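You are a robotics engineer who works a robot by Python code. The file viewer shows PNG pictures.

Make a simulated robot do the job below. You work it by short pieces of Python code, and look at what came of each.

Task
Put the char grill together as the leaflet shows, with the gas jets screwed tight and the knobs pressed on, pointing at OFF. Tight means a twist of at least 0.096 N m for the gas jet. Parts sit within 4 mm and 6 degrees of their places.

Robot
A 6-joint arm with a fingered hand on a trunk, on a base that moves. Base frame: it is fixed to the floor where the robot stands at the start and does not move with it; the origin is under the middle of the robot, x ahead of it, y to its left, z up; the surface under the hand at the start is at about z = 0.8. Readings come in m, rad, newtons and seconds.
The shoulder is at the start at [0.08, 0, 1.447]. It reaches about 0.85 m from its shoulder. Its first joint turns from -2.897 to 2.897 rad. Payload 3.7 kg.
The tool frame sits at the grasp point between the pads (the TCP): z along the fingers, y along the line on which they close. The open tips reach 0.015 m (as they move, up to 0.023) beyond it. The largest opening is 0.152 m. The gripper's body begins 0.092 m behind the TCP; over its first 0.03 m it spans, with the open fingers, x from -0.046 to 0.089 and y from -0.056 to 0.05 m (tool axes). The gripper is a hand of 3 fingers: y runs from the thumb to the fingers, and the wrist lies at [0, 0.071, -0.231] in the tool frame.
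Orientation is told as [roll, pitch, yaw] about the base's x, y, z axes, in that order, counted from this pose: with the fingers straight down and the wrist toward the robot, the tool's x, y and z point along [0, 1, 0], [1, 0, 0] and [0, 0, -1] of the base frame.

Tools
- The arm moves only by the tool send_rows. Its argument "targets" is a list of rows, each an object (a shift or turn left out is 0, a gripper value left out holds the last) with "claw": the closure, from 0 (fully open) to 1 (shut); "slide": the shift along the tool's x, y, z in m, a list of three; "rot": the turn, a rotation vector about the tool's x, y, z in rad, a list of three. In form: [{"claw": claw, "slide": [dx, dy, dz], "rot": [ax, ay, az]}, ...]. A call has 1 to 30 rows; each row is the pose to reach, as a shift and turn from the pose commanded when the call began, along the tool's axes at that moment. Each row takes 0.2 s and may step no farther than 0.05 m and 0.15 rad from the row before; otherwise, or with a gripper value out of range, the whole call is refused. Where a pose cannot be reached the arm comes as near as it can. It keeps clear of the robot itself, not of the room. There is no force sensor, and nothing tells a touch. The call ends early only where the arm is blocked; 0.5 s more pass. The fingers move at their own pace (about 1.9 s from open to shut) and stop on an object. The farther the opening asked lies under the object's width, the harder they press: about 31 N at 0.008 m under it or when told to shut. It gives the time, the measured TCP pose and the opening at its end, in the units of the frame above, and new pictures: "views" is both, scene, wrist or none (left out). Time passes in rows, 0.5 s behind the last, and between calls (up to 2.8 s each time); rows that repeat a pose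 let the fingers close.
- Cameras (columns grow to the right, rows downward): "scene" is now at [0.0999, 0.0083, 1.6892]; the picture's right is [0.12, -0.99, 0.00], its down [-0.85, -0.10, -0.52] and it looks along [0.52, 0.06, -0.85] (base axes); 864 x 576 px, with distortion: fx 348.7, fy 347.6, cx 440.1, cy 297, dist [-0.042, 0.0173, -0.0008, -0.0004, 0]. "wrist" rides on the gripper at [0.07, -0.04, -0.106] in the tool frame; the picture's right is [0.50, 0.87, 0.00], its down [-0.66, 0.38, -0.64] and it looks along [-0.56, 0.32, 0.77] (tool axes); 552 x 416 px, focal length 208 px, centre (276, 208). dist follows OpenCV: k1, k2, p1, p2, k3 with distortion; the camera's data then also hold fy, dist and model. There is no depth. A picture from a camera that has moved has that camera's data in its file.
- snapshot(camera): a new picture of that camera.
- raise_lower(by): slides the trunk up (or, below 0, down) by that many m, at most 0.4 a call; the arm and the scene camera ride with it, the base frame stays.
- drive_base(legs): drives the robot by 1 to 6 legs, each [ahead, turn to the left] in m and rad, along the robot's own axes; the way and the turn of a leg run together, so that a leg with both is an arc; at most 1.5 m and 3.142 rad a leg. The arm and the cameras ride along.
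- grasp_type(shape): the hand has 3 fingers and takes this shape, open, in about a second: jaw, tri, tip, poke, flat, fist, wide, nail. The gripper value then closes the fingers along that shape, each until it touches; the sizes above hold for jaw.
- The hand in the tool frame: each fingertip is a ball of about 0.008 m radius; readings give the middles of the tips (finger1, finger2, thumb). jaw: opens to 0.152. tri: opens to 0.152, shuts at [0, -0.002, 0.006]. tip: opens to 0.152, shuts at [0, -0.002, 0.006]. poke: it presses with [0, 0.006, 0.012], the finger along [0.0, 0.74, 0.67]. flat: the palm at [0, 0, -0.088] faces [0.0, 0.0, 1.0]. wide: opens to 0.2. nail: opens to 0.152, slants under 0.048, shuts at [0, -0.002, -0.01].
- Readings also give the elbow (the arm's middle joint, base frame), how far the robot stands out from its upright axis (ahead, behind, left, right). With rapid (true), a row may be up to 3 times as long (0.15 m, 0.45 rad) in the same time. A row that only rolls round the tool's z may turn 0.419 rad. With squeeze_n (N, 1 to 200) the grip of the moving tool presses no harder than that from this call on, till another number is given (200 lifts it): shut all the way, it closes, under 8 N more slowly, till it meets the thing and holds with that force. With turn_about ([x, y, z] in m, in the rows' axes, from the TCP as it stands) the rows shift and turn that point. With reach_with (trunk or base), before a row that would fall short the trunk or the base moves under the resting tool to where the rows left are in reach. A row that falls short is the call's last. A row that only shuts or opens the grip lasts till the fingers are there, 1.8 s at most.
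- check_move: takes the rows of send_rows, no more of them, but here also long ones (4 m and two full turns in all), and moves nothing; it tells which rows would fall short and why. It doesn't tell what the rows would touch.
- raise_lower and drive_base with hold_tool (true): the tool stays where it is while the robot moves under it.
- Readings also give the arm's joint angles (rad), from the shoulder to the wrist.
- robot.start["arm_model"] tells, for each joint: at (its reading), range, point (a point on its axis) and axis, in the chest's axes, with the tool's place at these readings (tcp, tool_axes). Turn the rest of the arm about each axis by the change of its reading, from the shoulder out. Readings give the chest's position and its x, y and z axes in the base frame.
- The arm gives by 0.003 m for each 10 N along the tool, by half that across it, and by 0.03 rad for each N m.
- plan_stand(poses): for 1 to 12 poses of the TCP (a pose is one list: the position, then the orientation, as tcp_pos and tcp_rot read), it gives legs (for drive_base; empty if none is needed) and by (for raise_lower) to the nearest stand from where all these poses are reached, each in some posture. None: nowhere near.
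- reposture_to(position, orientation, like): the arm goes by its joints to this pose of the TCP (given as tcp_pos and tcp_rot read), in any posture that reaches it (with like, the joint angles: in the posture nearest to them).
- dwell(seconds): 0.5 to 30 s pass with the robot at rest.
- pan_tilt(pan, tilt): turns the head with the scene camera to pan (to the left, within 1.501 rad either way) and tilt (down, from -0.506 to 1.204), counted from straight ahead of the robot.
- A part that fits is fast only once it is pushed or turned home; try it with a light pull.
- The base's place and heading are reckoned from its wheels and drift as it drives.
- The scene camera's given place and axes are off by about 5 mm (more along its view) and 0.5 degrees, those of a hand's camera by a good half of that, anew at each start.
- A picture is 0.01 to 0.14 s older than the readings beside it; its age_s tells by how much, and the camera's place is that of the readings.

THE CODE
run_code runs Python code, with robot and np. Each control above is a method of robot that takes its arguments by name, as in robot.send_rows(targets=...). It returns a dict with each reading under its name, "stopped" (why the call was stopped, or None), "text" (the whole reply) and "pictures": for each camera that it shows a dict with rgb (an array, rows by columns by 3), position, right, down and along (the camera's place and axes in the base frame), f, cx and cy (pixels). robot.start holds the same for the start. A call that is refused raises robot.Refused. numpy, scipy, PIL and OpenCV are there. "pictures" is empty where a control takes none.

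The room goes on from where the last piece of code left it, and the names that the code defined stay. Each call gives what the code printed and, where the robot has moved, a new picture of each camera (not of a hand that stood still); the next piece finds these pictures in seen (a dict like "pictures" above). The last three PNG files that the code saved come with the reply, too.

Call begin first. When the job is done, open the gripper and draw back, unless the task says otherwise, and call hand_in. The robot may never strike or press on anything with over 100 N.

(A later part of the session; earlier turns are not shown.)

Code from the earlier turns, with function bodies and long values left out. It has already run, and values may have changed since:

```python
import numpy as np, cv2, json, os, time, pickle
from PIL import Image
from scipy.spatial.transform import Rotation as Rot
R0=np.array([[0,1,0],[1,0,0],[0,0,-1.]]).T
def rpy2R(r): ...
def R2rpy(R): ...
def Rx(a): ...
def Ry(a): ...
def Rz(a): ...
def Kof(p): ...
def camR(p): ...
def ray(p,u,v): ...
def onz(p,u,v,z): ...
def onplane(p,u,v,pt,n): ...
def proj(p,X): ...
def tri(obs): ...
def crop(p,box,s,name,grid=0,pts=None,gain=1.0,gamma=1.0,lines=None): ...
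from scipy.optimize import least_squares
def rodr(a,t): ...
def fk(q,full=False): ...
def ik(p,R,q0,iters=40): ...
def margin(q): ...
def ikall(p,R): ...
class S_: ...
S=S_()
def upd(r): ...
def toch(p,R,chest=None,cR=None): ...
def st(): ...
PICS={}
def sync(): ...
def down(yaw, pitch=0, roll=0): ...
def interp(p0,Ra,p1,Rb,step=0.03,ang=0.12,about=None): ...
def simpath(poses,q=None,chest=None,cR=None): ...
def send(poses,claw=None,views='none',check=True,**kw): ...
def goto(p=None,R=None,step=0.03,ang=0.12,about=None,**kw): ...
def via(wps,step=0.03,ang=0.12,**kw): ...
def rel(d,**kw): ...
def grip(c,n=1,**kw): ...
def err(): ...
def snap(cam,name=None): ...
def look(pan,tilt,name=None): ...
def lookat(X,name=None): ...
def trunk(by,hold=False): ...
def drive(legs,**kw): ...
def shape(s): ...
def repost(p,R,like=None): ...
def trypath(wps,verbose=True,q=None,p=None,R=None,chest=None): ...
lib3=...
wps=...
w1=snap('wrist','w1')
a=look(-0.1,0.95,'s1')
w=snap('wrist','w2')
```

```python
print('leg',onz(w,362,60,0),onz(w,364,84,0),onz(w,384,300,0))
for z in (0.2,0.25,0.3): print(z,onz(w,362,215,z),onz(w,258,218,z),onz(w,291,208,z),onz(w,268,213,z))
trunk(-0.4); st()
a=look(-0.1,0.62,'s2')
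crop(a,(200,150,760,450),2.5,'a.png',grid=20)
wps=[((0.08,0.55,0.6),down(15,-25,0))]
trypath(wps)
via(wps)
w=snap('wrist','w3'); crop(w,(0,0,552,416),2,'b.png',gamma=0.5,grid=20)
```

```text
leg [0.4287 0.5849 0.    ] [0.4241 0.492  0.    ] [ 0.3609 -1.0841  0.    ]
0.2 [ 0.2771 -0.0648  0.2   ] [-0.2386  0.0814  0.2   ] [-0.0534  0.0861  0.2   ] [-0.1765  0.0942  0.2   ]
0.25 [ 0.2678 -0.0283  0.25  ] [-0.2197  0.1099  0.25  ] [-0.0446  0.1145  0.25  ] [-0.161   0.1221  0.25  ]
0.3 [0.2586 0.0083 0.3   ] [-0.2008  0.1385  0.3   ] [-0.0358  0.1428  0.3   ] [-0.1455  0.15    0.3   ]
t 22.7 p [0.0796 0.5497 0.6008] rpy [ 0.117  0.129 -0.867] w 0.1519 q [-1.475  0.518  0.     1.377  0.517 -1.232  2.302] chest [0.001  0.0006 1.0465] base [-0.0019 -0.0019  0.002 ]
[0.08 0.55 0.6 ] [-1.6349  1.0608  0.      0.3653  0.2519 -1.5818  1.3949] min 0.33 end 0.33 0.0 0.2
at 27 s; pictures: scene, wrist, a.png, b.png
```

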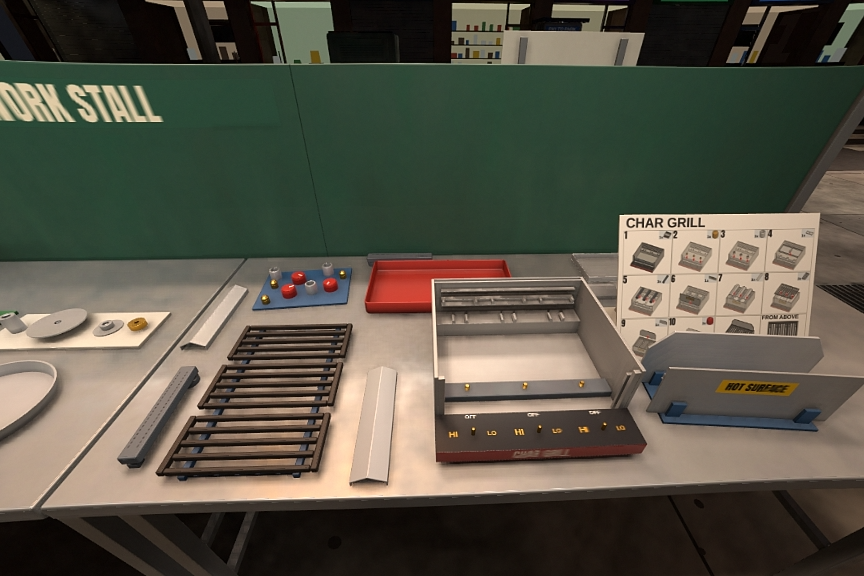

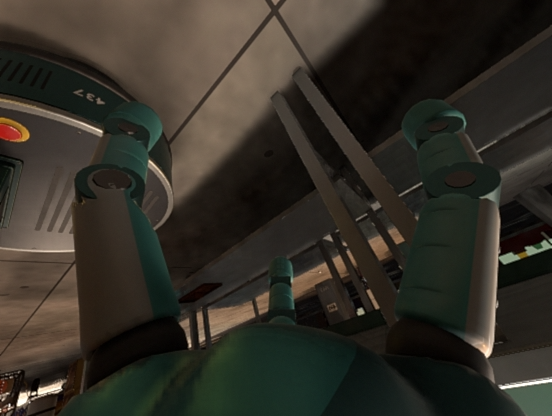

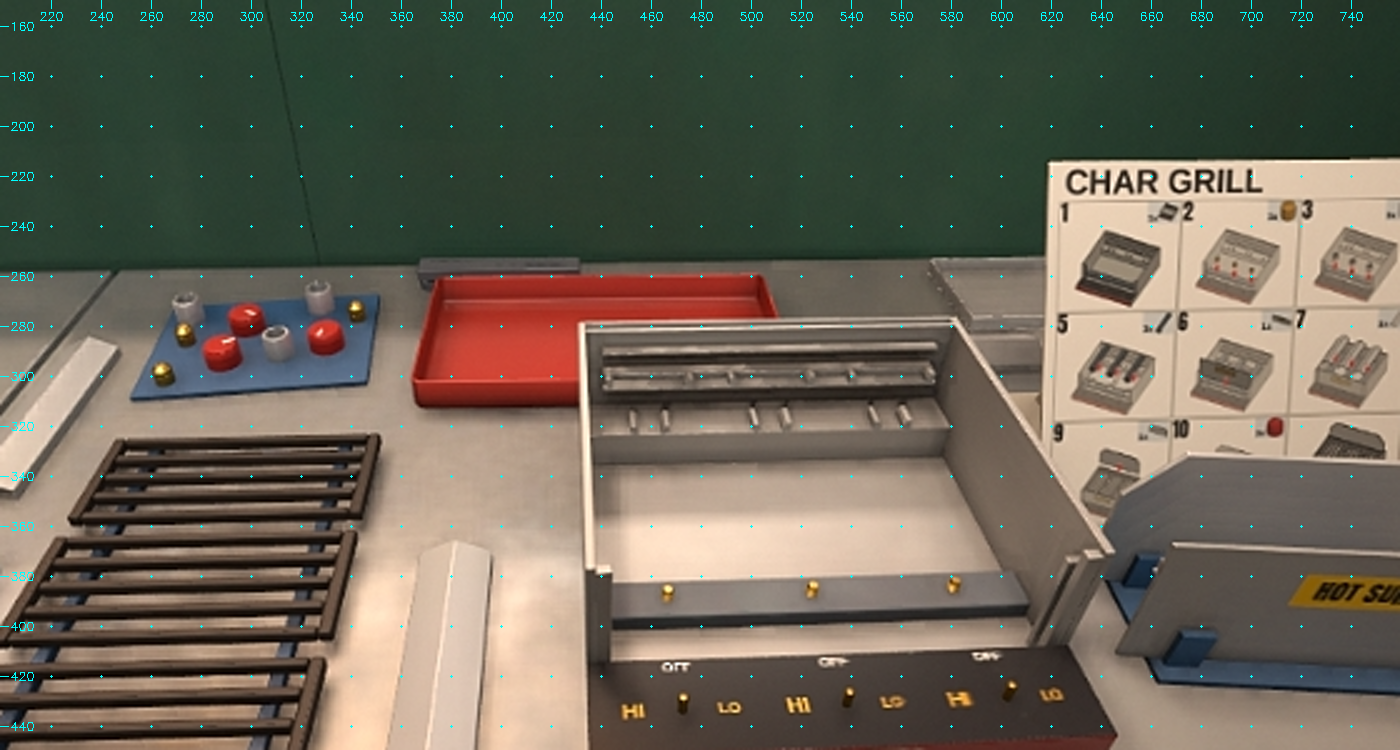

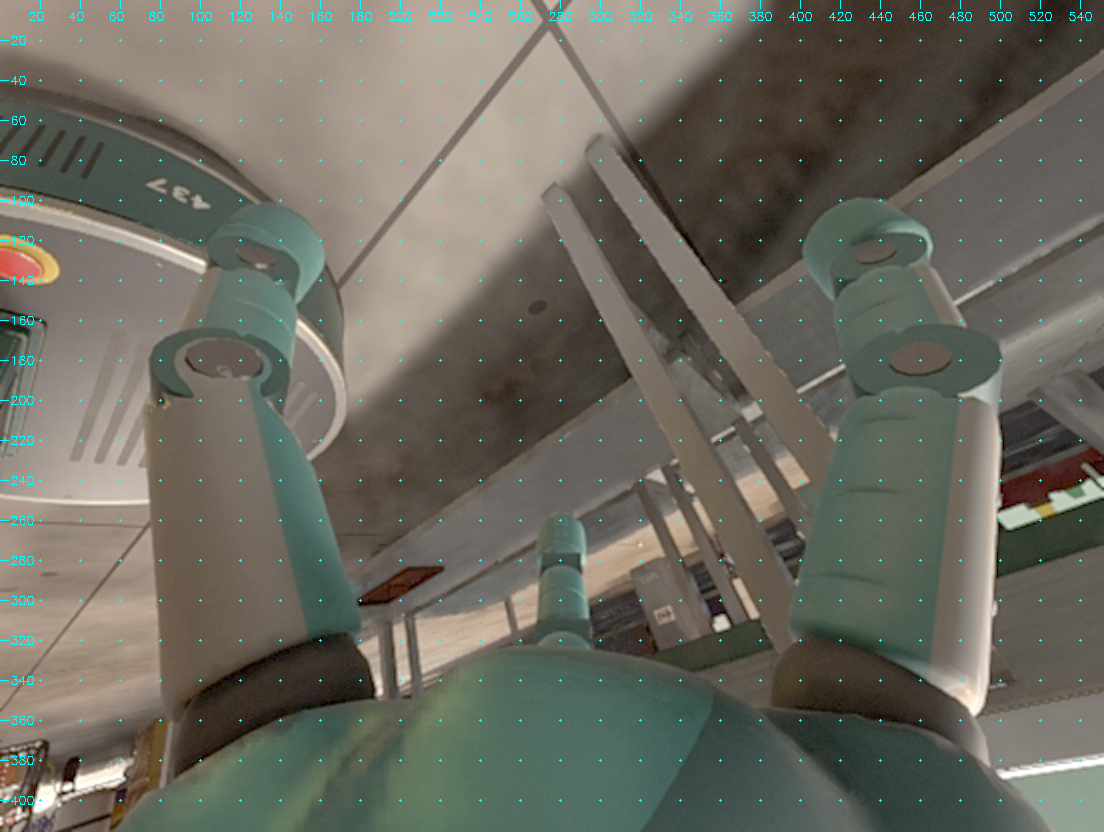

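```python
via([((0.08,0.55,0.62),down(-50,0,10))])
trunk(0.4); st()
s1,s2=PICS['s1'],PICS['s2']
crop(s1,(550,215,750,395),6,'a.png',grid=10)
crop(s2,(600,200,864,440),5,'b.png',grid=10)
```

```text
t 34.5 p [0.0801 0.5506 1.0178] rpy [ 0.109  0.138 -0.858] w 0.1519 q [-1.468  0.531  0.     1.424  0.527 -1.286  2.321] chest [0.0005 0.0002 1.4472] base [-0.0019 -0.0019  0.002 ]
at 34 s; pictures: scene, wrist, a.png, b.png
```

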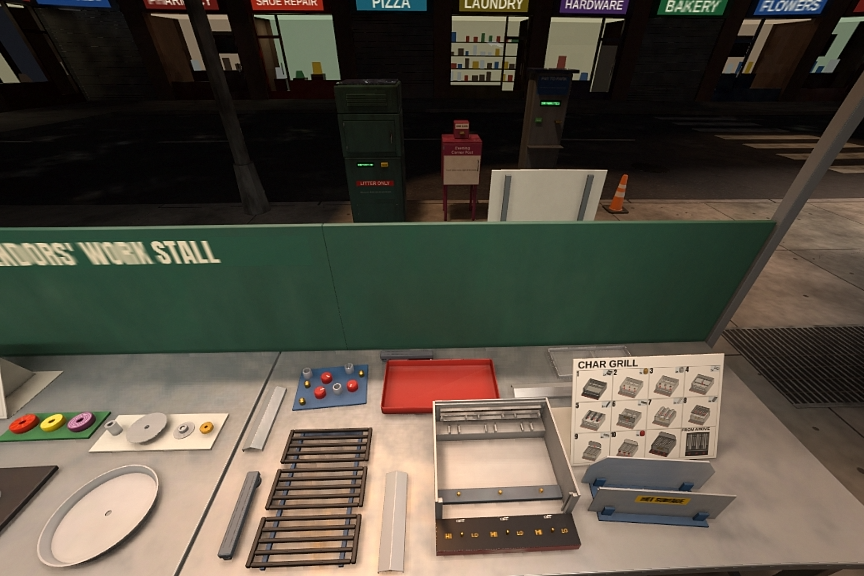

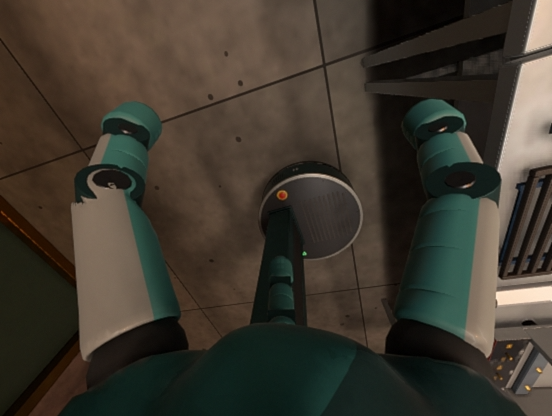

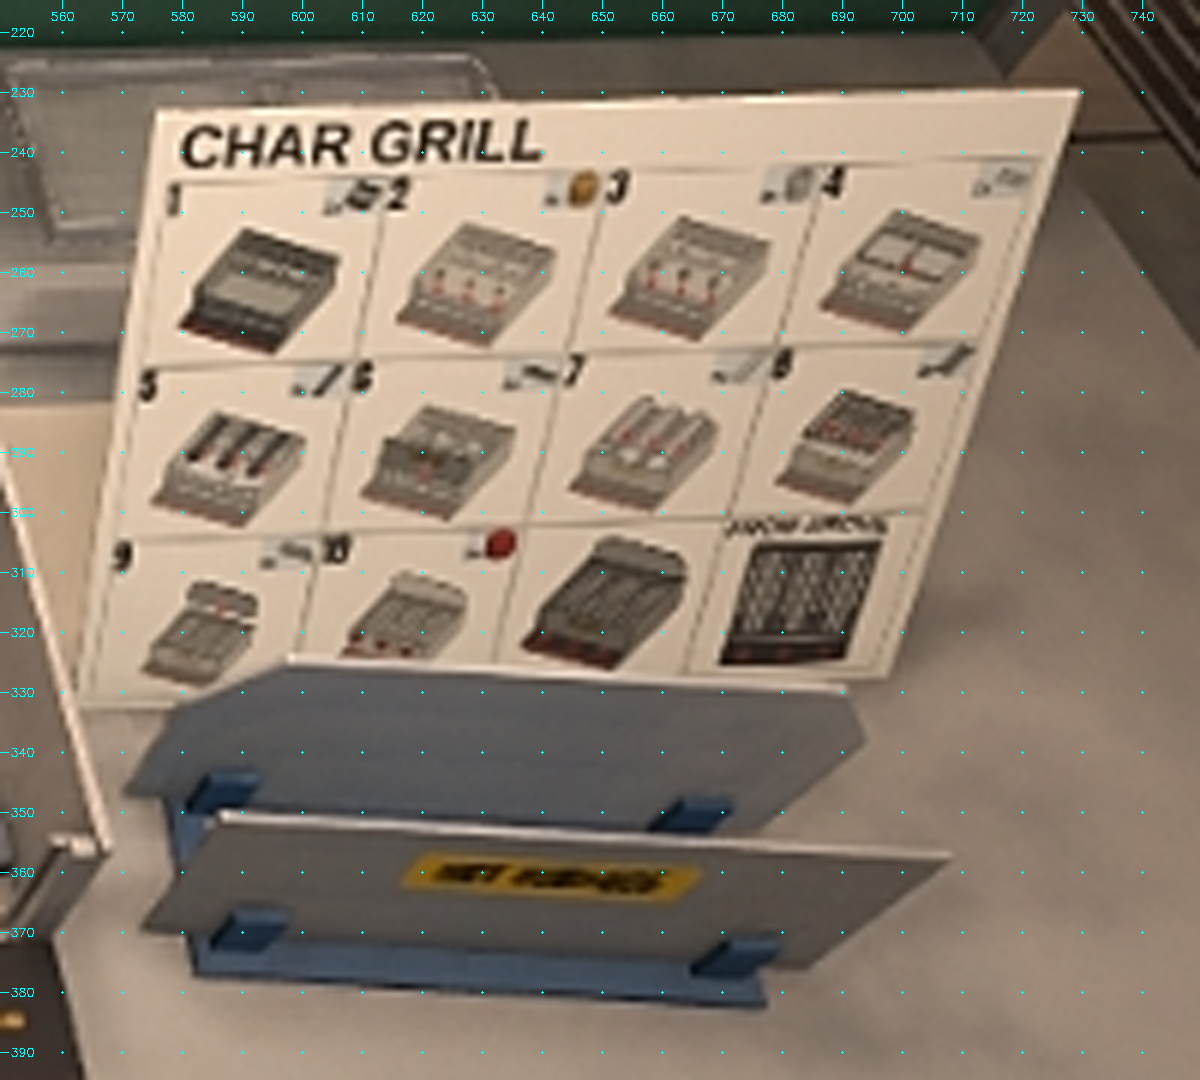

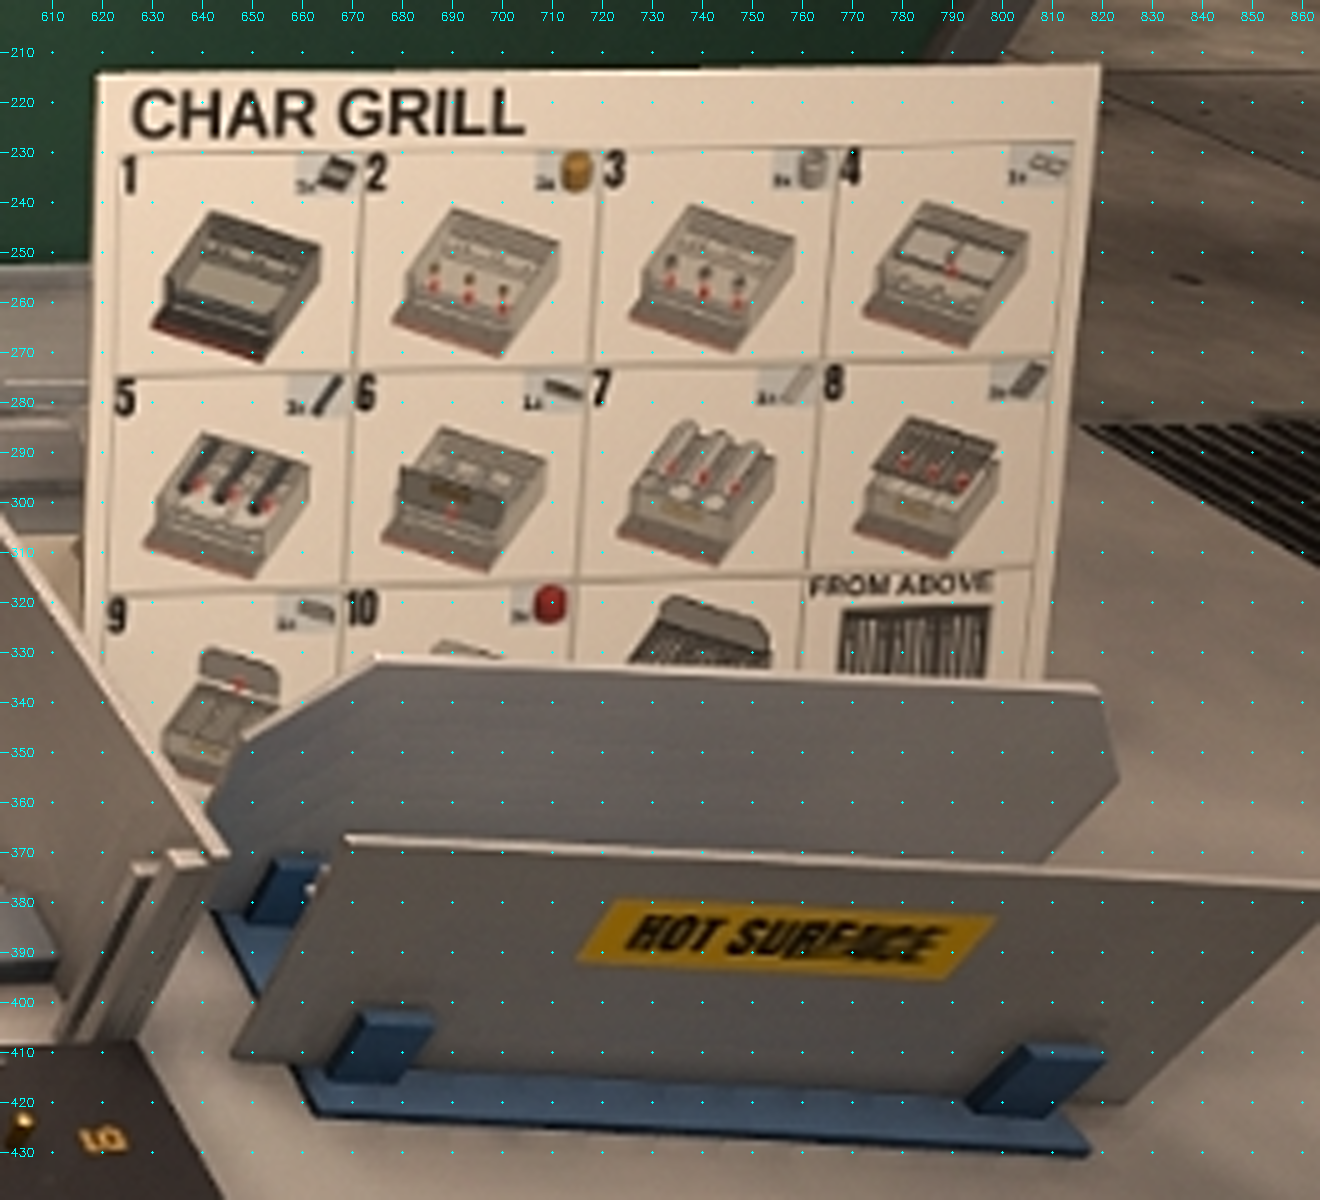

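```python
for n,(a,b) in dict(leafTL=((575.5,233),(619,214)),leafTR=((729.5,229.5),(819.5,212.5)),backTL=((598,324),(674,330.5)),backTR=((690.5,329),(819,337)),frontTL=((586,350.5),(668.5,367)),rackFL=((582,377.5),(662,423)),rackFR=((677,382.5),(817.5,431)),gTopR=((567.5,356.5),(645,370.5)),gBTL=((434,274.5),(431,279)),gBTR=((545.5,272),(581,277)),studL=((458,354.5),(466.5,385.5)),studR=((533,352),(581,382)),matFL=((299,285),(252,309)),matFR=((369,278),(346,303)),tableFL=((218,428),(43,507))).items():
    print(n,*tri([(s1,*a),(s2,*b)]))
print(onz(s1,562,332.5,0.8),onz(s1,697.5,327.5,0.8))
```

```text
leafTL [ 0.7233 -0.4207  1.0624] [array([-0.23, -0.08]), array([0.33, 0.07])]
leafTR [ 0.701  -0.8429  1.0594] [array([-0.25, -0.14]), array([0.45, 0.11])]
backTL [ 0.5244 -0.4569  0.9295] [array([-0.57, -0.37]), array([1.02, 0.43])]
backTR [ 0.4831 -0.6927  0.9301] [array([0.02, 0.02]), array([-0.05, -0.02])]
frontTL [ 0.4608 -0.4095  0.9124] [array([-0.16, -0.12]), array([0.3 , 0.16])]
rackFL [ 0.4365 -0.4314  0.7937] [array([-0.32, -0.28]), array([0.63, 0.41])]
rackFR [ 0.3936 -0.6902  0.7927] [array([-0.14, -0.16]), array([0.38, 0.25])]
gTopR [ 0.4399 -0.348   0.9345] [array([-0.14, -0.1 ]), array([0.27, 0.14])]
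gBTL [ 0.726  -0.0513  0.9331] [array([-0.25,  0.01]), array([ 0.34, -0.01])]
gBTR [ 0.7075 -0.3687  0.9295] [array([-0.47, -0.17]), array([0.68, 0.16])]
studL [ 0.5166 -0.0958  0.8425] [array([-0.35, -0.04]), array([0.54, 0.05])]
studR [ 0.5048 -0.3004  0.8398] [array([-0.24, -0.13]), array([0.39, 0.17])]
matFL [0.8239 0.3768 0.8124] [array([-0.32,  0.17]), array([ 0.48, -0.17])]
matFR [0.8373 0.1544 0.8043] [array([-0.32,  0.09]), array([ 0.44, -0.09])]
tableFL [0.3919 0.5261 0.7998] [array([ 0.21, -0.31]), array([-0.74,  0.62])]
[ 0.5767 -0.4165  0.8   ] [ 0.5504 -0.8337  0.8   ]
at 34 s; pictures: none, as the robot has not moved
```

```python
lib4=r'''
def fkw(q):
    p,R=fk(q); return S.chest+S.cR@p, S.cR@R
def jpath(qa,qb,step=0.035,ang=0.13):
    qa=np.array(qa,float);qb=np.array(qb,float)
    ts=np.linspace(0,1,121); P=[fkw(qa+(qb-qa)*t) for t in ts]
    c=[0]
    for a,b in zip(P[:-1],P[1:]):
        c.append(c[-1]+max(np.linalg.norm(a[0]-b[0])/step,Rot.from_matrix(a[1].T@b[1]).magnitude()/ang,np.abs(qb-qa).max()/120/0.2))
    n=max(1,int(np.ceil(c[-1])))
    return [fkw(qa+(qb-qa)*np.interp(c[-1]*i/n,c,ts)) for i in range(1,n+1)]
def qcmd():
    return ik(*toch(S.pc,S.Rc),S.q)[0]
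def jgoto(qs,dry=False,**kw):
    qs=np.atleast_2d(qs); q=qcmd(); poses=[]
    for qb in qs: poses+=jpath(q,qb); q=qb
    if dry:
        P=np.array([p for p,R in poses]); print(len(P),'min',P.min(0),'max',P.max(0),'end',P[-1]); return poses
    return send(poses,**kw)
def bestq(p,R,near=None):
    sols=[q for q in ikall(*toch(p,R)) if margin(q)>0.0]
    if not sols: return None
    if near is not None: return min(sols,key=lambda q:np.abs(q-near).sum())
    return sols[0]
def settle(t=0.5): return upd(robot.dwell(seconds=t))
'''
open('lib4.py','w').write(lib4); exec(lib4)
for q in ([0,0.1,0,2.2,0,-1.5,-2.2],[0,0.1,0,2.2,0,-1.5,2.2],[0,-0.1,0,2.3,0,-1.5,2.2],[0,0,0,2.4,0,-1.6,2.2]):
    p,R=fkw(q); print(q,p,R[:,2],fk(q,True)[2][[3,5]]+S.chest)
QC=np.array([0,0,0,2.4,0,-1.6,2.2])
jgoto(QC,dry=True)
```

```text
[0, 0.1, 0, 2.2, 0, -1.5, -2.2] [0.4886 0.076  1.0649] [ 0.2859  0.5195 -0.8052] [[0.1494 0.0002 1.1112]
 [0.3679 0.0001 1.2594]]
[0, 0.1, 0, 2.2, 0, -1.5, 2.2] [ 0.4887 -0.0761  1.065 ] [ 0.2859 -0.5199 -0.8049] [[0.1494 0.0002 1.1112]
 [0.3679 0.0001 1.2594]]
[0, -0.1, 0, 2.3, 0, -1.5, 2.2] [ 0.4143 -0.0761  1.0244] [ 0.2041 -0.5199 -0.8295] [[0.0812 0.0002 1.1042]
 [0.3135 0.0001 1.2299]]
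[0, 0, 0, 2.4, 0, -1.6, 2.2] [ 0.4389 -0.0761  1.0809] [ 0.2859 -0.5199 -0.8049] [[0.1155 0.0002 1.106 ]
 [0.3182 0.0001 1.2753]]
25 min [ 0.1135 -0.0761  1.0176] max [0.4865 0.5444 1.0809] end [ 0.4389 -0.0761  1.0809]
at 34 s; pictures: none, as the robot has not moved
```

```python
QC=np.array([-0.7,0,0,2.4,0,-1.6,2.2])
jgoto(QC); st()
drive([[0,-1.3],[0.57,0],[0,1.24]]); st()
a=look(-0.1,1.0,'s3')
crop(a,(280,130,640,440),3.5,'a.png',grid=20)
```

```text
t 38.2 p [0.402  0.1686 1.0822] rpy [ 0.621 -0.123 -1.772] w 0.1519 q [-0.689 -0.003  0.     2.417  0.005 -1.613  2.199] chest [0.0006 0.0004 1.4472] base [-0.0019 -0.0019  0.002 ]
t 47.9 p [ 0.5825 -0.3793  1.0821] rpy [ 0.62  -0.123 -1.78 ] w 0.1519 q [-0.691 -0.002  0.     2.414  0.003 -1.613  2.199] chest [ 0.178  -0.5447  1.4462] base [ 0.1774 -0.5452 -0.006 ]
at 49 s; pictures: scene, wrist, a.png
```

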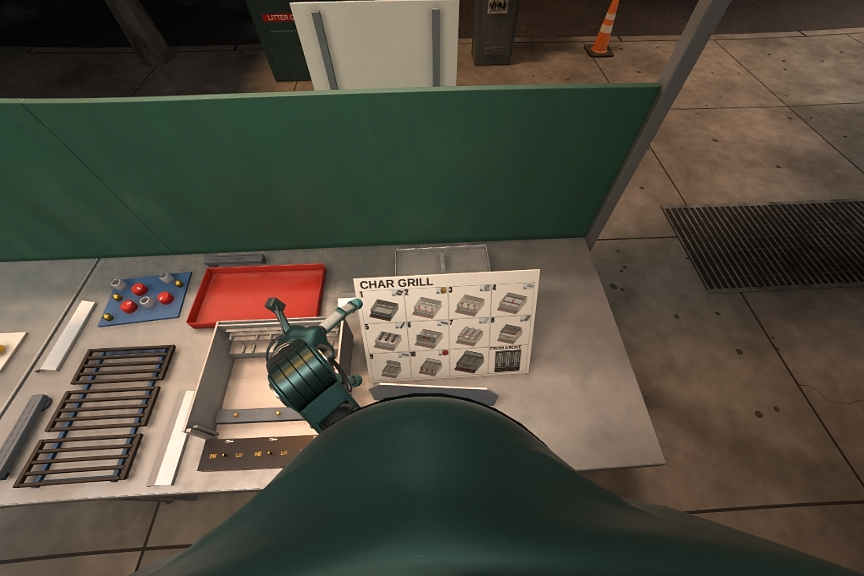

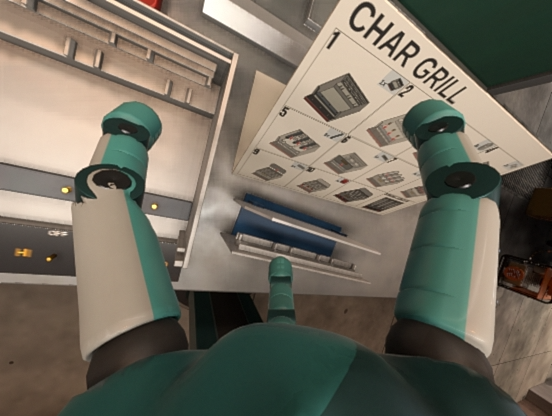

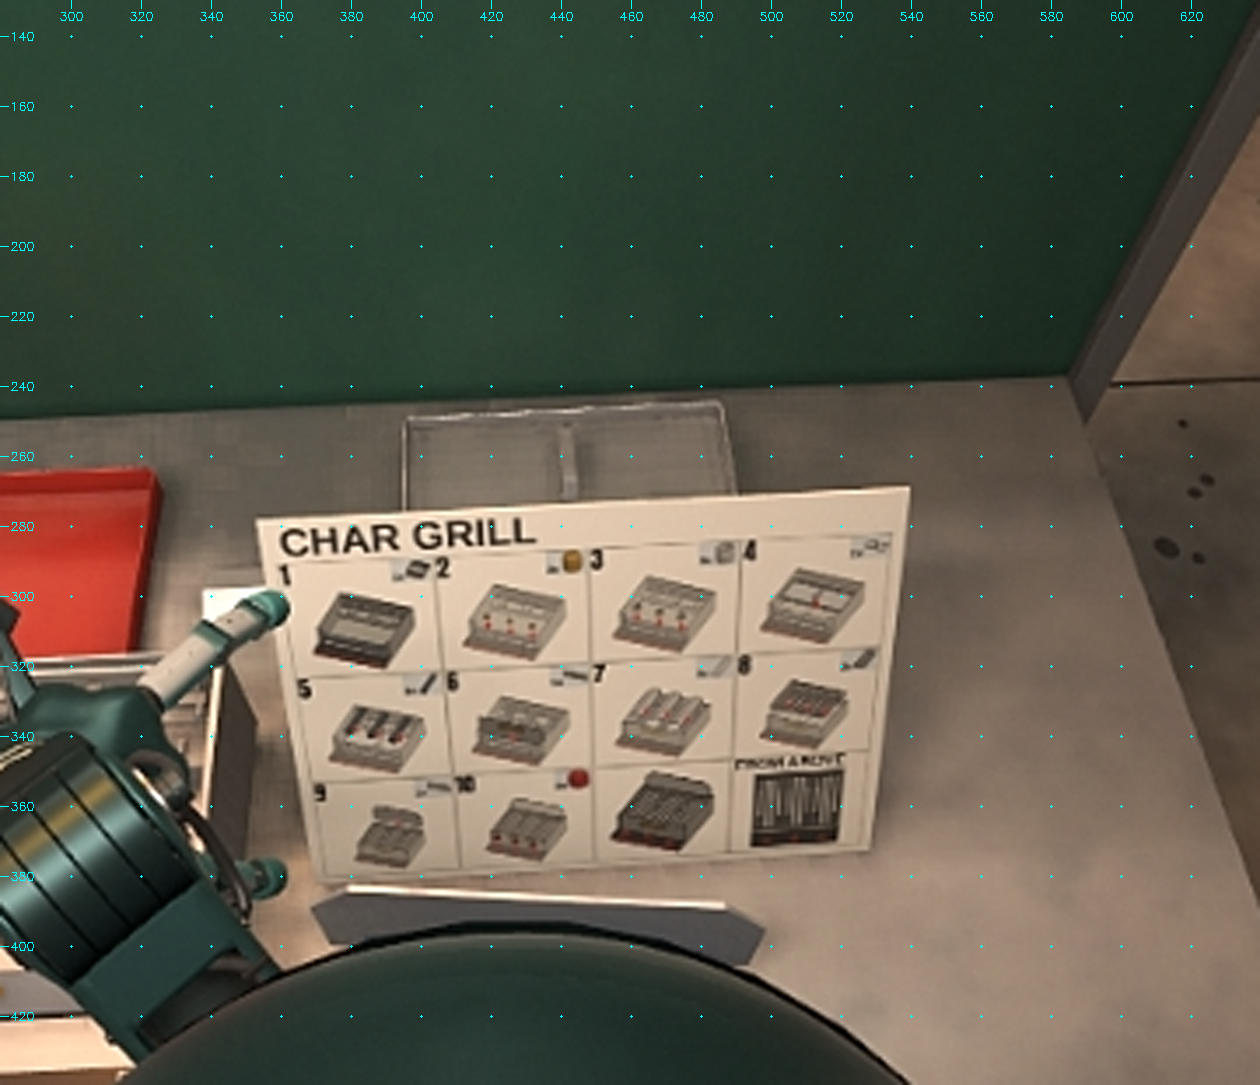

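```python
s3=PICS['s3']
print(proj(s3,[[0.7233,-0.4207,1.0624],[0.701,-0.8429,1.0594],[0.5767,-0.4165,0.8],[0.5504,-0.8337,0.8]]))
print('seen', (353,278),(539.5,269),(369.5,382),(528.5,373))
rel((-0.03,0.06,0.02)); st()
ims=[]
for sh,c in [('nail',0),('nail',0.8),('tip',0.8),('jaw',0.8),('tri',0.8),('poke',0)]:
    if S.r['shape']!=sh: shape(sh)
    if c: grip(c)
    print(sh,c,S.w,S.tips.tolist())
    ims.append(snap('wrist')['rgb'])
Image.fromarray(np.vstack([np.hstack(ims[:3]),np.hstack(ims[3:])])).save('a.png')
```

```text
[[357.6888 287.6025]
 [548.8425 279.5963]
 [375.3883 390.6969]
 [535.0291 383.3689]]
seen (353, 278) (539.5, 269) (369.5, 382) (528.5, 373)
t 50.2 p [ 0.5517 -0.3208  1.1033] rpy [ 0.622 -0.127 -1.782] w 0.1519 q [-0.948  0.105  0.     2.386 -0.182 -1.707  2.354] chest [ 0.1777 -0.5442  1.4462] base [ 0.1774 -0.5452 -0.006 ]
nail 0 0.1519 [[0.0727, 0.0423, 0.0056], [-0.0734, 0.0425, 0.0062], [-0.0008, -0.0843, 0.0055]]
nail 0.8 0.0303 [[0.0196, 0.0122, -0.0099], [-0.0201, 0.0124, -0.01], [-0.0004, -0.0247, -0.0101]]
tip 0.8 0.0303 [[0.0185, 0.0102, 0.005], [-0.018, 0.0093, 0.0055], [-0.0002, -0.0247, 0.0057]]
jaw 0.8 0.0315 [[0.0177, 0.01, 0.0059], [-0.0177, 0.0094, 0.0049], [-0.0009, -0.0248, 0.0064]]
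tri 0.8 0.0283 [[0.0203, 0.0104, 0.0064], [-0.0202, 0.0112, 0.0063], [-0.0005, -0.0241, 0.0065]]
poke 0 0.0 [[0.0151, 0.0093, -0.0323], [-0.0158, 0.0094, -0.0324], [0.0, 0.0025, 0.0064]]
at 67 s; pictures: scene, wrist, a.png
```

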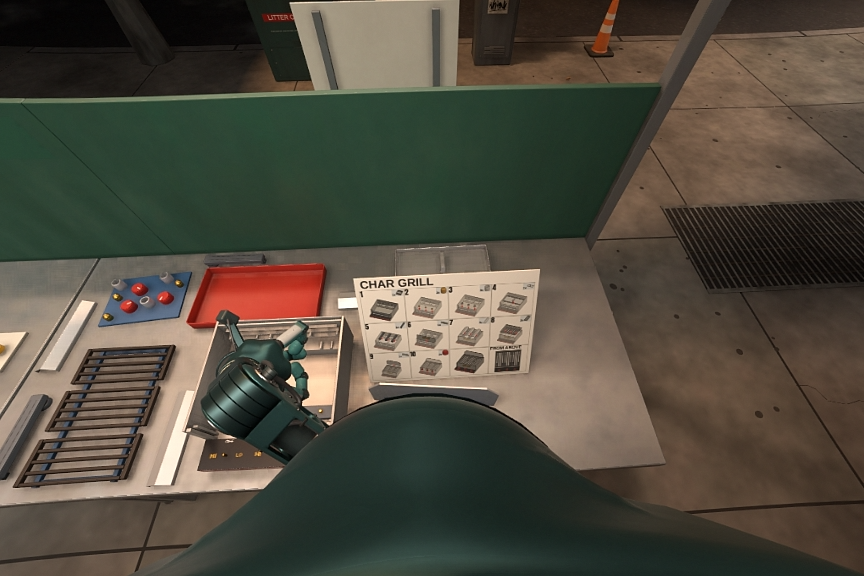

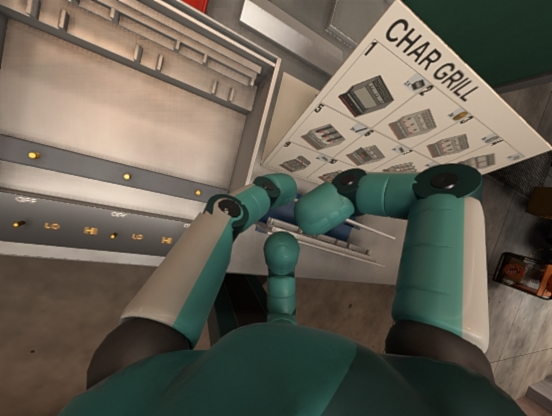

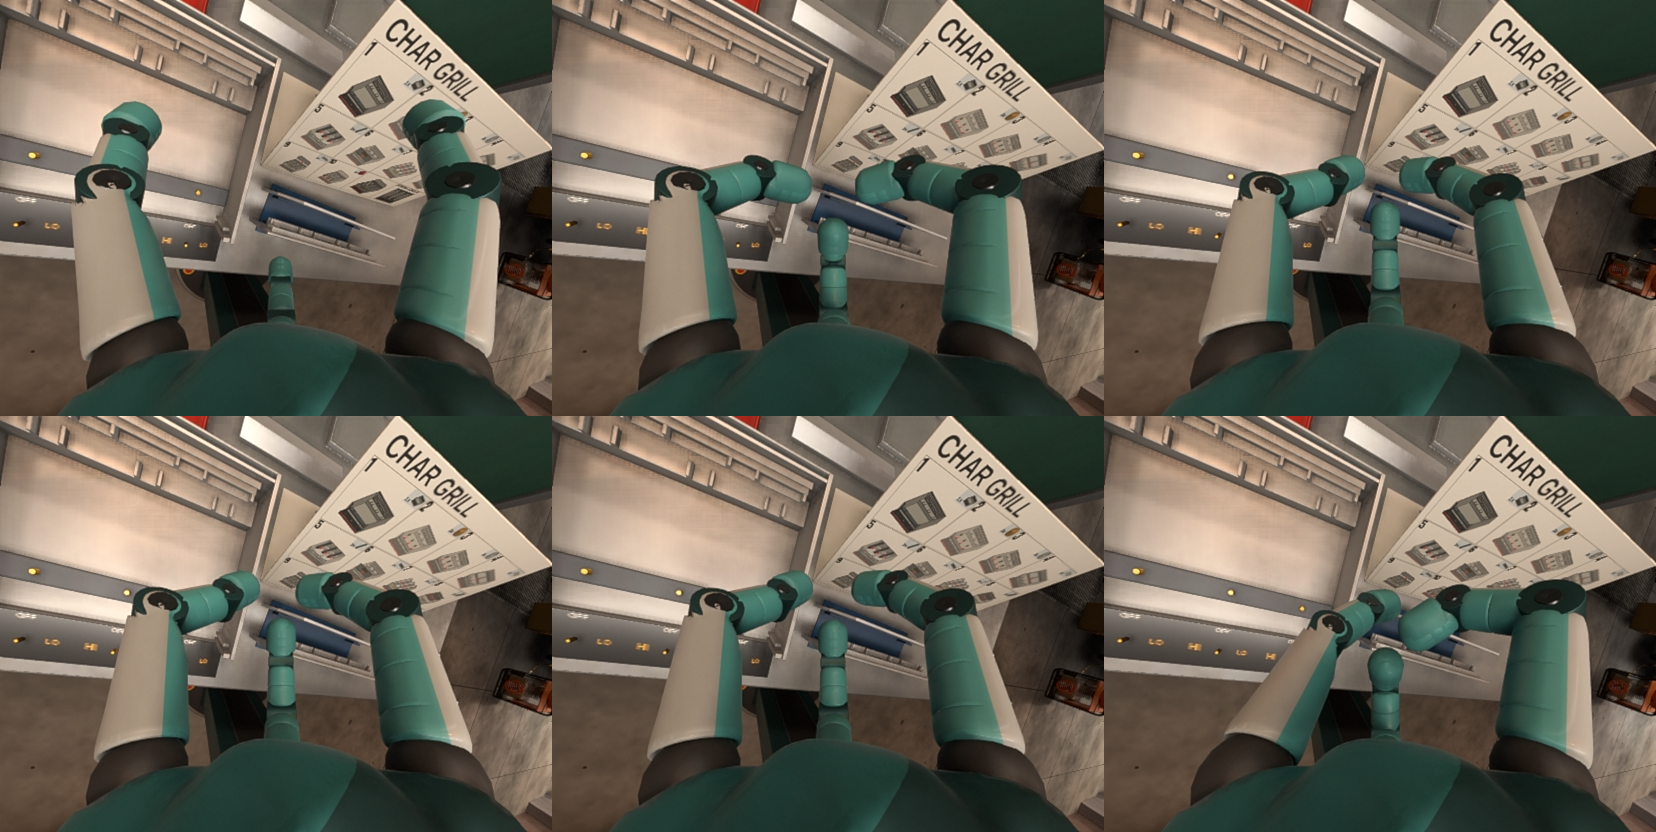

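```python
lib5=r'''
if not hasattr(S,'T'): S.T=np.zeros(3)   # map = Rz(T[2]) @ odom + T[:2]
def Tp(p,T=None):
    T=S.T if T is None else T
    return Rz(T[2])@np.array(p,float)+[T[0],T[1],0]
def upd(r):
    S.r=r; Z=Rz(S.T[2])
    S.p=Tp(r['tcp_pos']); S.R=Z@rpy2R(r['tcp_rot']); S.rpy=R2rpy(S.R); S.q=np.array(r['joint angles']); S.w=r['width']
    S.chest=Tp(r['chest position']); S.cR=Z@np.array(r['chest axes']).T
    b=r['robot x, y, heading']; S.base=np.r_[Tp([b[0],b[1],0])[:2],b[2]+S.T[2]]; S.tips=np.array(r['fingertips'])
    if r.get('stopped'): print('STOPPED:',r['stopped'])
    return r
CAL={'scene':np.zeros(6),'wrist':np.zeros(6)}
def recam(p,T=None,cal=None):
    T=p['T'] if T is None else T; cal=CAL[p['cam']] if cal is None else cal
    o=dict(p); M=Rz(T[2])@p['rawR']
    o['position']=Tp(p['rawp'],T)+M@cal[:3]
    M=M@Rot.from_rotvec(cal[3:6]).as_matrix()
    o['right'],o['down'],o['along']=M.T; o['T']=np.array(T)
    return o
def wrap(p,cam):
    p=dict(p); p['cam']=cam; p['rawp']=np.array(p['position']); p['rawR']=camR(p); p['T']=S.T.copy()
    return recam(p)
def snap(cam,name=None):
    r=robot.snapshot(camera=cam); p=wrap(r['pictures'][cam],cam)
    p['tcp']=S.p.copy(); p['R']=S.R.copy(); p['base']=S.base.copy(); p['chest']=S.chest.copy(); p['tips']=S.tips.copy(); p['pc']=S.pc.copy(); p['Rc']=S.Rc.copy(); p['q']=S.q.copy()
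    if name: PICS[name]=p
    return p
def setT(T):
    T=np.array(T,float); d=T[2]-S.T[2]
    od=Rz(-S.T[2])@(S.pc-[S.T[0],S.T[1],0])
    S.T=T; S.pc=Tp(od); S.Rc=Rz(d)@S.Rc; upd(S.r)
def reloc(obs,apply=True):
    # obs: (pic, X, u, v)
    f=lambda T:np.concatenate([proj(recam(p,T),X)[0]-[u,v] for p,X,u,v in obs])
    s=least_squares(f,S.T,x_scale=0.01,loss='soft_l1'); print('T',s.x,'res',np.round(s.fun,1))
    if apply: setT(s.x)
    return s.x
def repost(p,R,like=None):
    Z=Rz(-S.T[2]); po=Z@(np.array(p)-[S.T[0],S.T[1],0])
    a=dict(position=[float(x) for x in po],orientation=[float(x) for x in R2rpy(Z@R)])
    if like is not None: a['like']=[float(x) for x in like]
    r=upd(robot.reposture_to(**a)); S.pc=np.array(p,float); S.Rc=R.copy()
    if r.get('stopped'): sync()
    return r
'''
open('lib5.py','w').write(lib5); exec(lib5)
for k in list(PICS):
    p=PICS[k]; PICS[k]=wrap(p,'scene' if k[0]=='s' else 'wrist')
s1,s2,s3=PICS['s1'],PICS['s2'],PICS['s3']
LF=np.array([[0.7233,-0.4207,1.0624],[0.701,-0.8429,1.0594],[0.5767,-0.4165,0.8],[0.5504,-0.8337,0.8]])
reloc([(s3,X,*uv) for X,uv in zip(list(LF)+[[0.8239,0.3768,0.805],[0.8373,0.1544,0.805]],[(353,278),(539.5,269),(369.5,382),(528.5,373),(98,326),(179,317)])])
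PICS['s3']=s3=recam(s3,S.T); st()
```

```text
T [-0.0253 -0.0082 -0.0052] res [-0.6 -0.   0.6  0.5  1.4 -1.  -0.3  0.2  0.3  0.9 -1.7 -1.3]
t 66.5 p [ 0.5255 -0.3322  1.1031] rpy [ 0.621  -0.123  -1.7842] w 0.0 q [-0.946  0.103  0.     2.388 -0.178 -1.705  2.354] chest [ 0.1497 -0.5537  1.4462] base [ 0.1492 -0.5544 -0.0112]
at 67 s; pictures: none, as the robot has not moved
```

```python
lib6=r'''
def rectify(p,origin,ex,ey,xr,yr,res,name=None,grid=0.01,gamma=1.0,gain=1.0,pts=None,lines=None,lab=1000):
    # picture of the plane origin + a*ex + b*ey ; a to the right, b upward
    a=np.arange(xr[0],xr[1],res)+res/2; b=np.arange(yr[1],yr[0],-res)-res/2
    A,B=np.meshgrid(a,b); X=np.array(origin)+A[...,None]*np.array(ex)+B[...,None]*np.array(ey)
    c=(X.reshape(-1,3)-p['position'])@camR(p); K,d=Kof(p)
    x=c[:,0]/c[:,2]; y=c[:,1]/c[:,2]; r2=x*x+y*y; k=1+d[0]*r2+d[1]*r2*r2+d[4]*r2**3
    u=K[0,0]*(x*k+2*d[2]*x*y+d[3]*(r2+2*x*x))+K[0,2]; v=K[1,1]*(y*k+d[2]*(r2+2*y*y)+2*d[3]*x*y)+K[1,2]
    u[c[:,2]<=0]=-99
    im=cv2.remap(p['rgb'],u.reshape(A.shape).astype(np.float32),v.reshape(A.shape).astype(np.float32),cv2.INTER_CUBIC)
    if gain!=1 or gamma!=1: im=np.clip(255*(im/255.*gain)**gamma,0,255).astype(np.uint8)
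    f=lambda aa,bb:(int(round((aa-xr[0])/res-.5)),int(round((yr[1]-bb)/res-.5)))
    if grid:
        ga=np.arange(np.ceil(xr[0]/grid),xr[1]/grid)*grid; gb=np.arange(np.ceil(yr[0]/grid),yr[1]/grid)*grid
        sk=int(np.ceil(34*res/grid))
        for aa in ga:
            for bb in gb: cv2.circle(im,f(aa,bb),1,(0,255,255),-1)
            if round(aa/grid)%sk==0: cv2.putText(im,'%d'%round(aa*lab),(f(aa,0)[0]-12,12),0,0.38,(0,255,255),1)
        for bb in gb:
            if round(bb/grid)%sk==0: cv2.putText(im,'%d'%round(bb*lab),(0,f(0,bb)[1]+4),0,0.38,(0,255,255),1)
    if pts is not None:
        for aa,bb in pts: cv2.drawMarker(im,f(aa,bb),(0,255,0),cv2.MARKER_CROSS,11,1)
    if lines is not None:
        for L in lines:
            for s,t in zip(L[:-1],L[1:]): cv2.line(im,f(*s),f(*t),(0,255,0),1,cv2.LINE_AA)
    if name: Image.fromarray(im).save(name)
    return im
def save(ims,name,cols=None):
    cols=cols or len(ims); h=max(i.shape[0] for i in ims); w=max(i.shape[1] for i in ims)
    rows=(len(ims)+cols-1)//cols; out=np.zeros((rows*h,cols*w,3),np.uint8)
    for k,i in enumerate(ims): out[k//cols*h:k//cols*h+i.shape[0],k%cols*w:k%cols*w+i.shape[1]]=i
    Image.fromarray(out).save(name)
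'''
open('lib6.py','w').write(lib6); exec(lib6)
shape('jaw')
ims=[]
for c in (0,0.6,0.9):
    grip(c); w=snap('wrist','h%d'%(c*10)); print(S.w,S.tips.tolist())
    ims.append(rectify(w,S.p,-S.R[:,1],-S.R[:,2],(-0.02,0.12),(-0.03,0.12),0.0003))
save(ims,'a.png')
# show the hand to the head camera
for p,R in [((0.5,-0.45,1.36),Rx(np.radians(-90))@Rz(np.radians(a))@R0) for a in range(0,360,30)]:
    print([(np.round(q,2).tolist(),round(margin(q),2)) for q in ikall(*toch(np.array(p),R)) if margin(q)>0])
```

```text
0.1522 [[0.073, 0.0422, 0.0069], [-0.0726, 0.0419, 0.0055], [0.0001, -0.085, 0.0062]]
0.0612 [[0.0328, 0.0191, 0.0056], [-0.0333, 0.019, 0.0059], [0.0007, -0.0395, 0.0052]]
0.0141 [[0.0132, 0.0071, 0.0059], [-0.0126, 0.0062, 0.0055], [0.0005, -0.0161, 0.0057]]
[]
[]
[([-0.85, 0.58, 0.0, 1.58, -2.84, -1.91, -2.2], np.float64(0.02))]
[([-0.91, 0.51, 0.0, 1.68, -2.64, -1.68, -2.6], np.float64(0.23))]
[]
[([-1.03, 0.48, 0.0, 1.9, -2.07, -1.58, 2.68], np.float64(0.32))]
[([-1.05, 0.54, 0.0, 1.96, -1.84, -1.77, 2.19], np.float64(0.24))]
[]
[]
[]
[]
[]
at 72 s; pictures: scene, wrist, a.png
```

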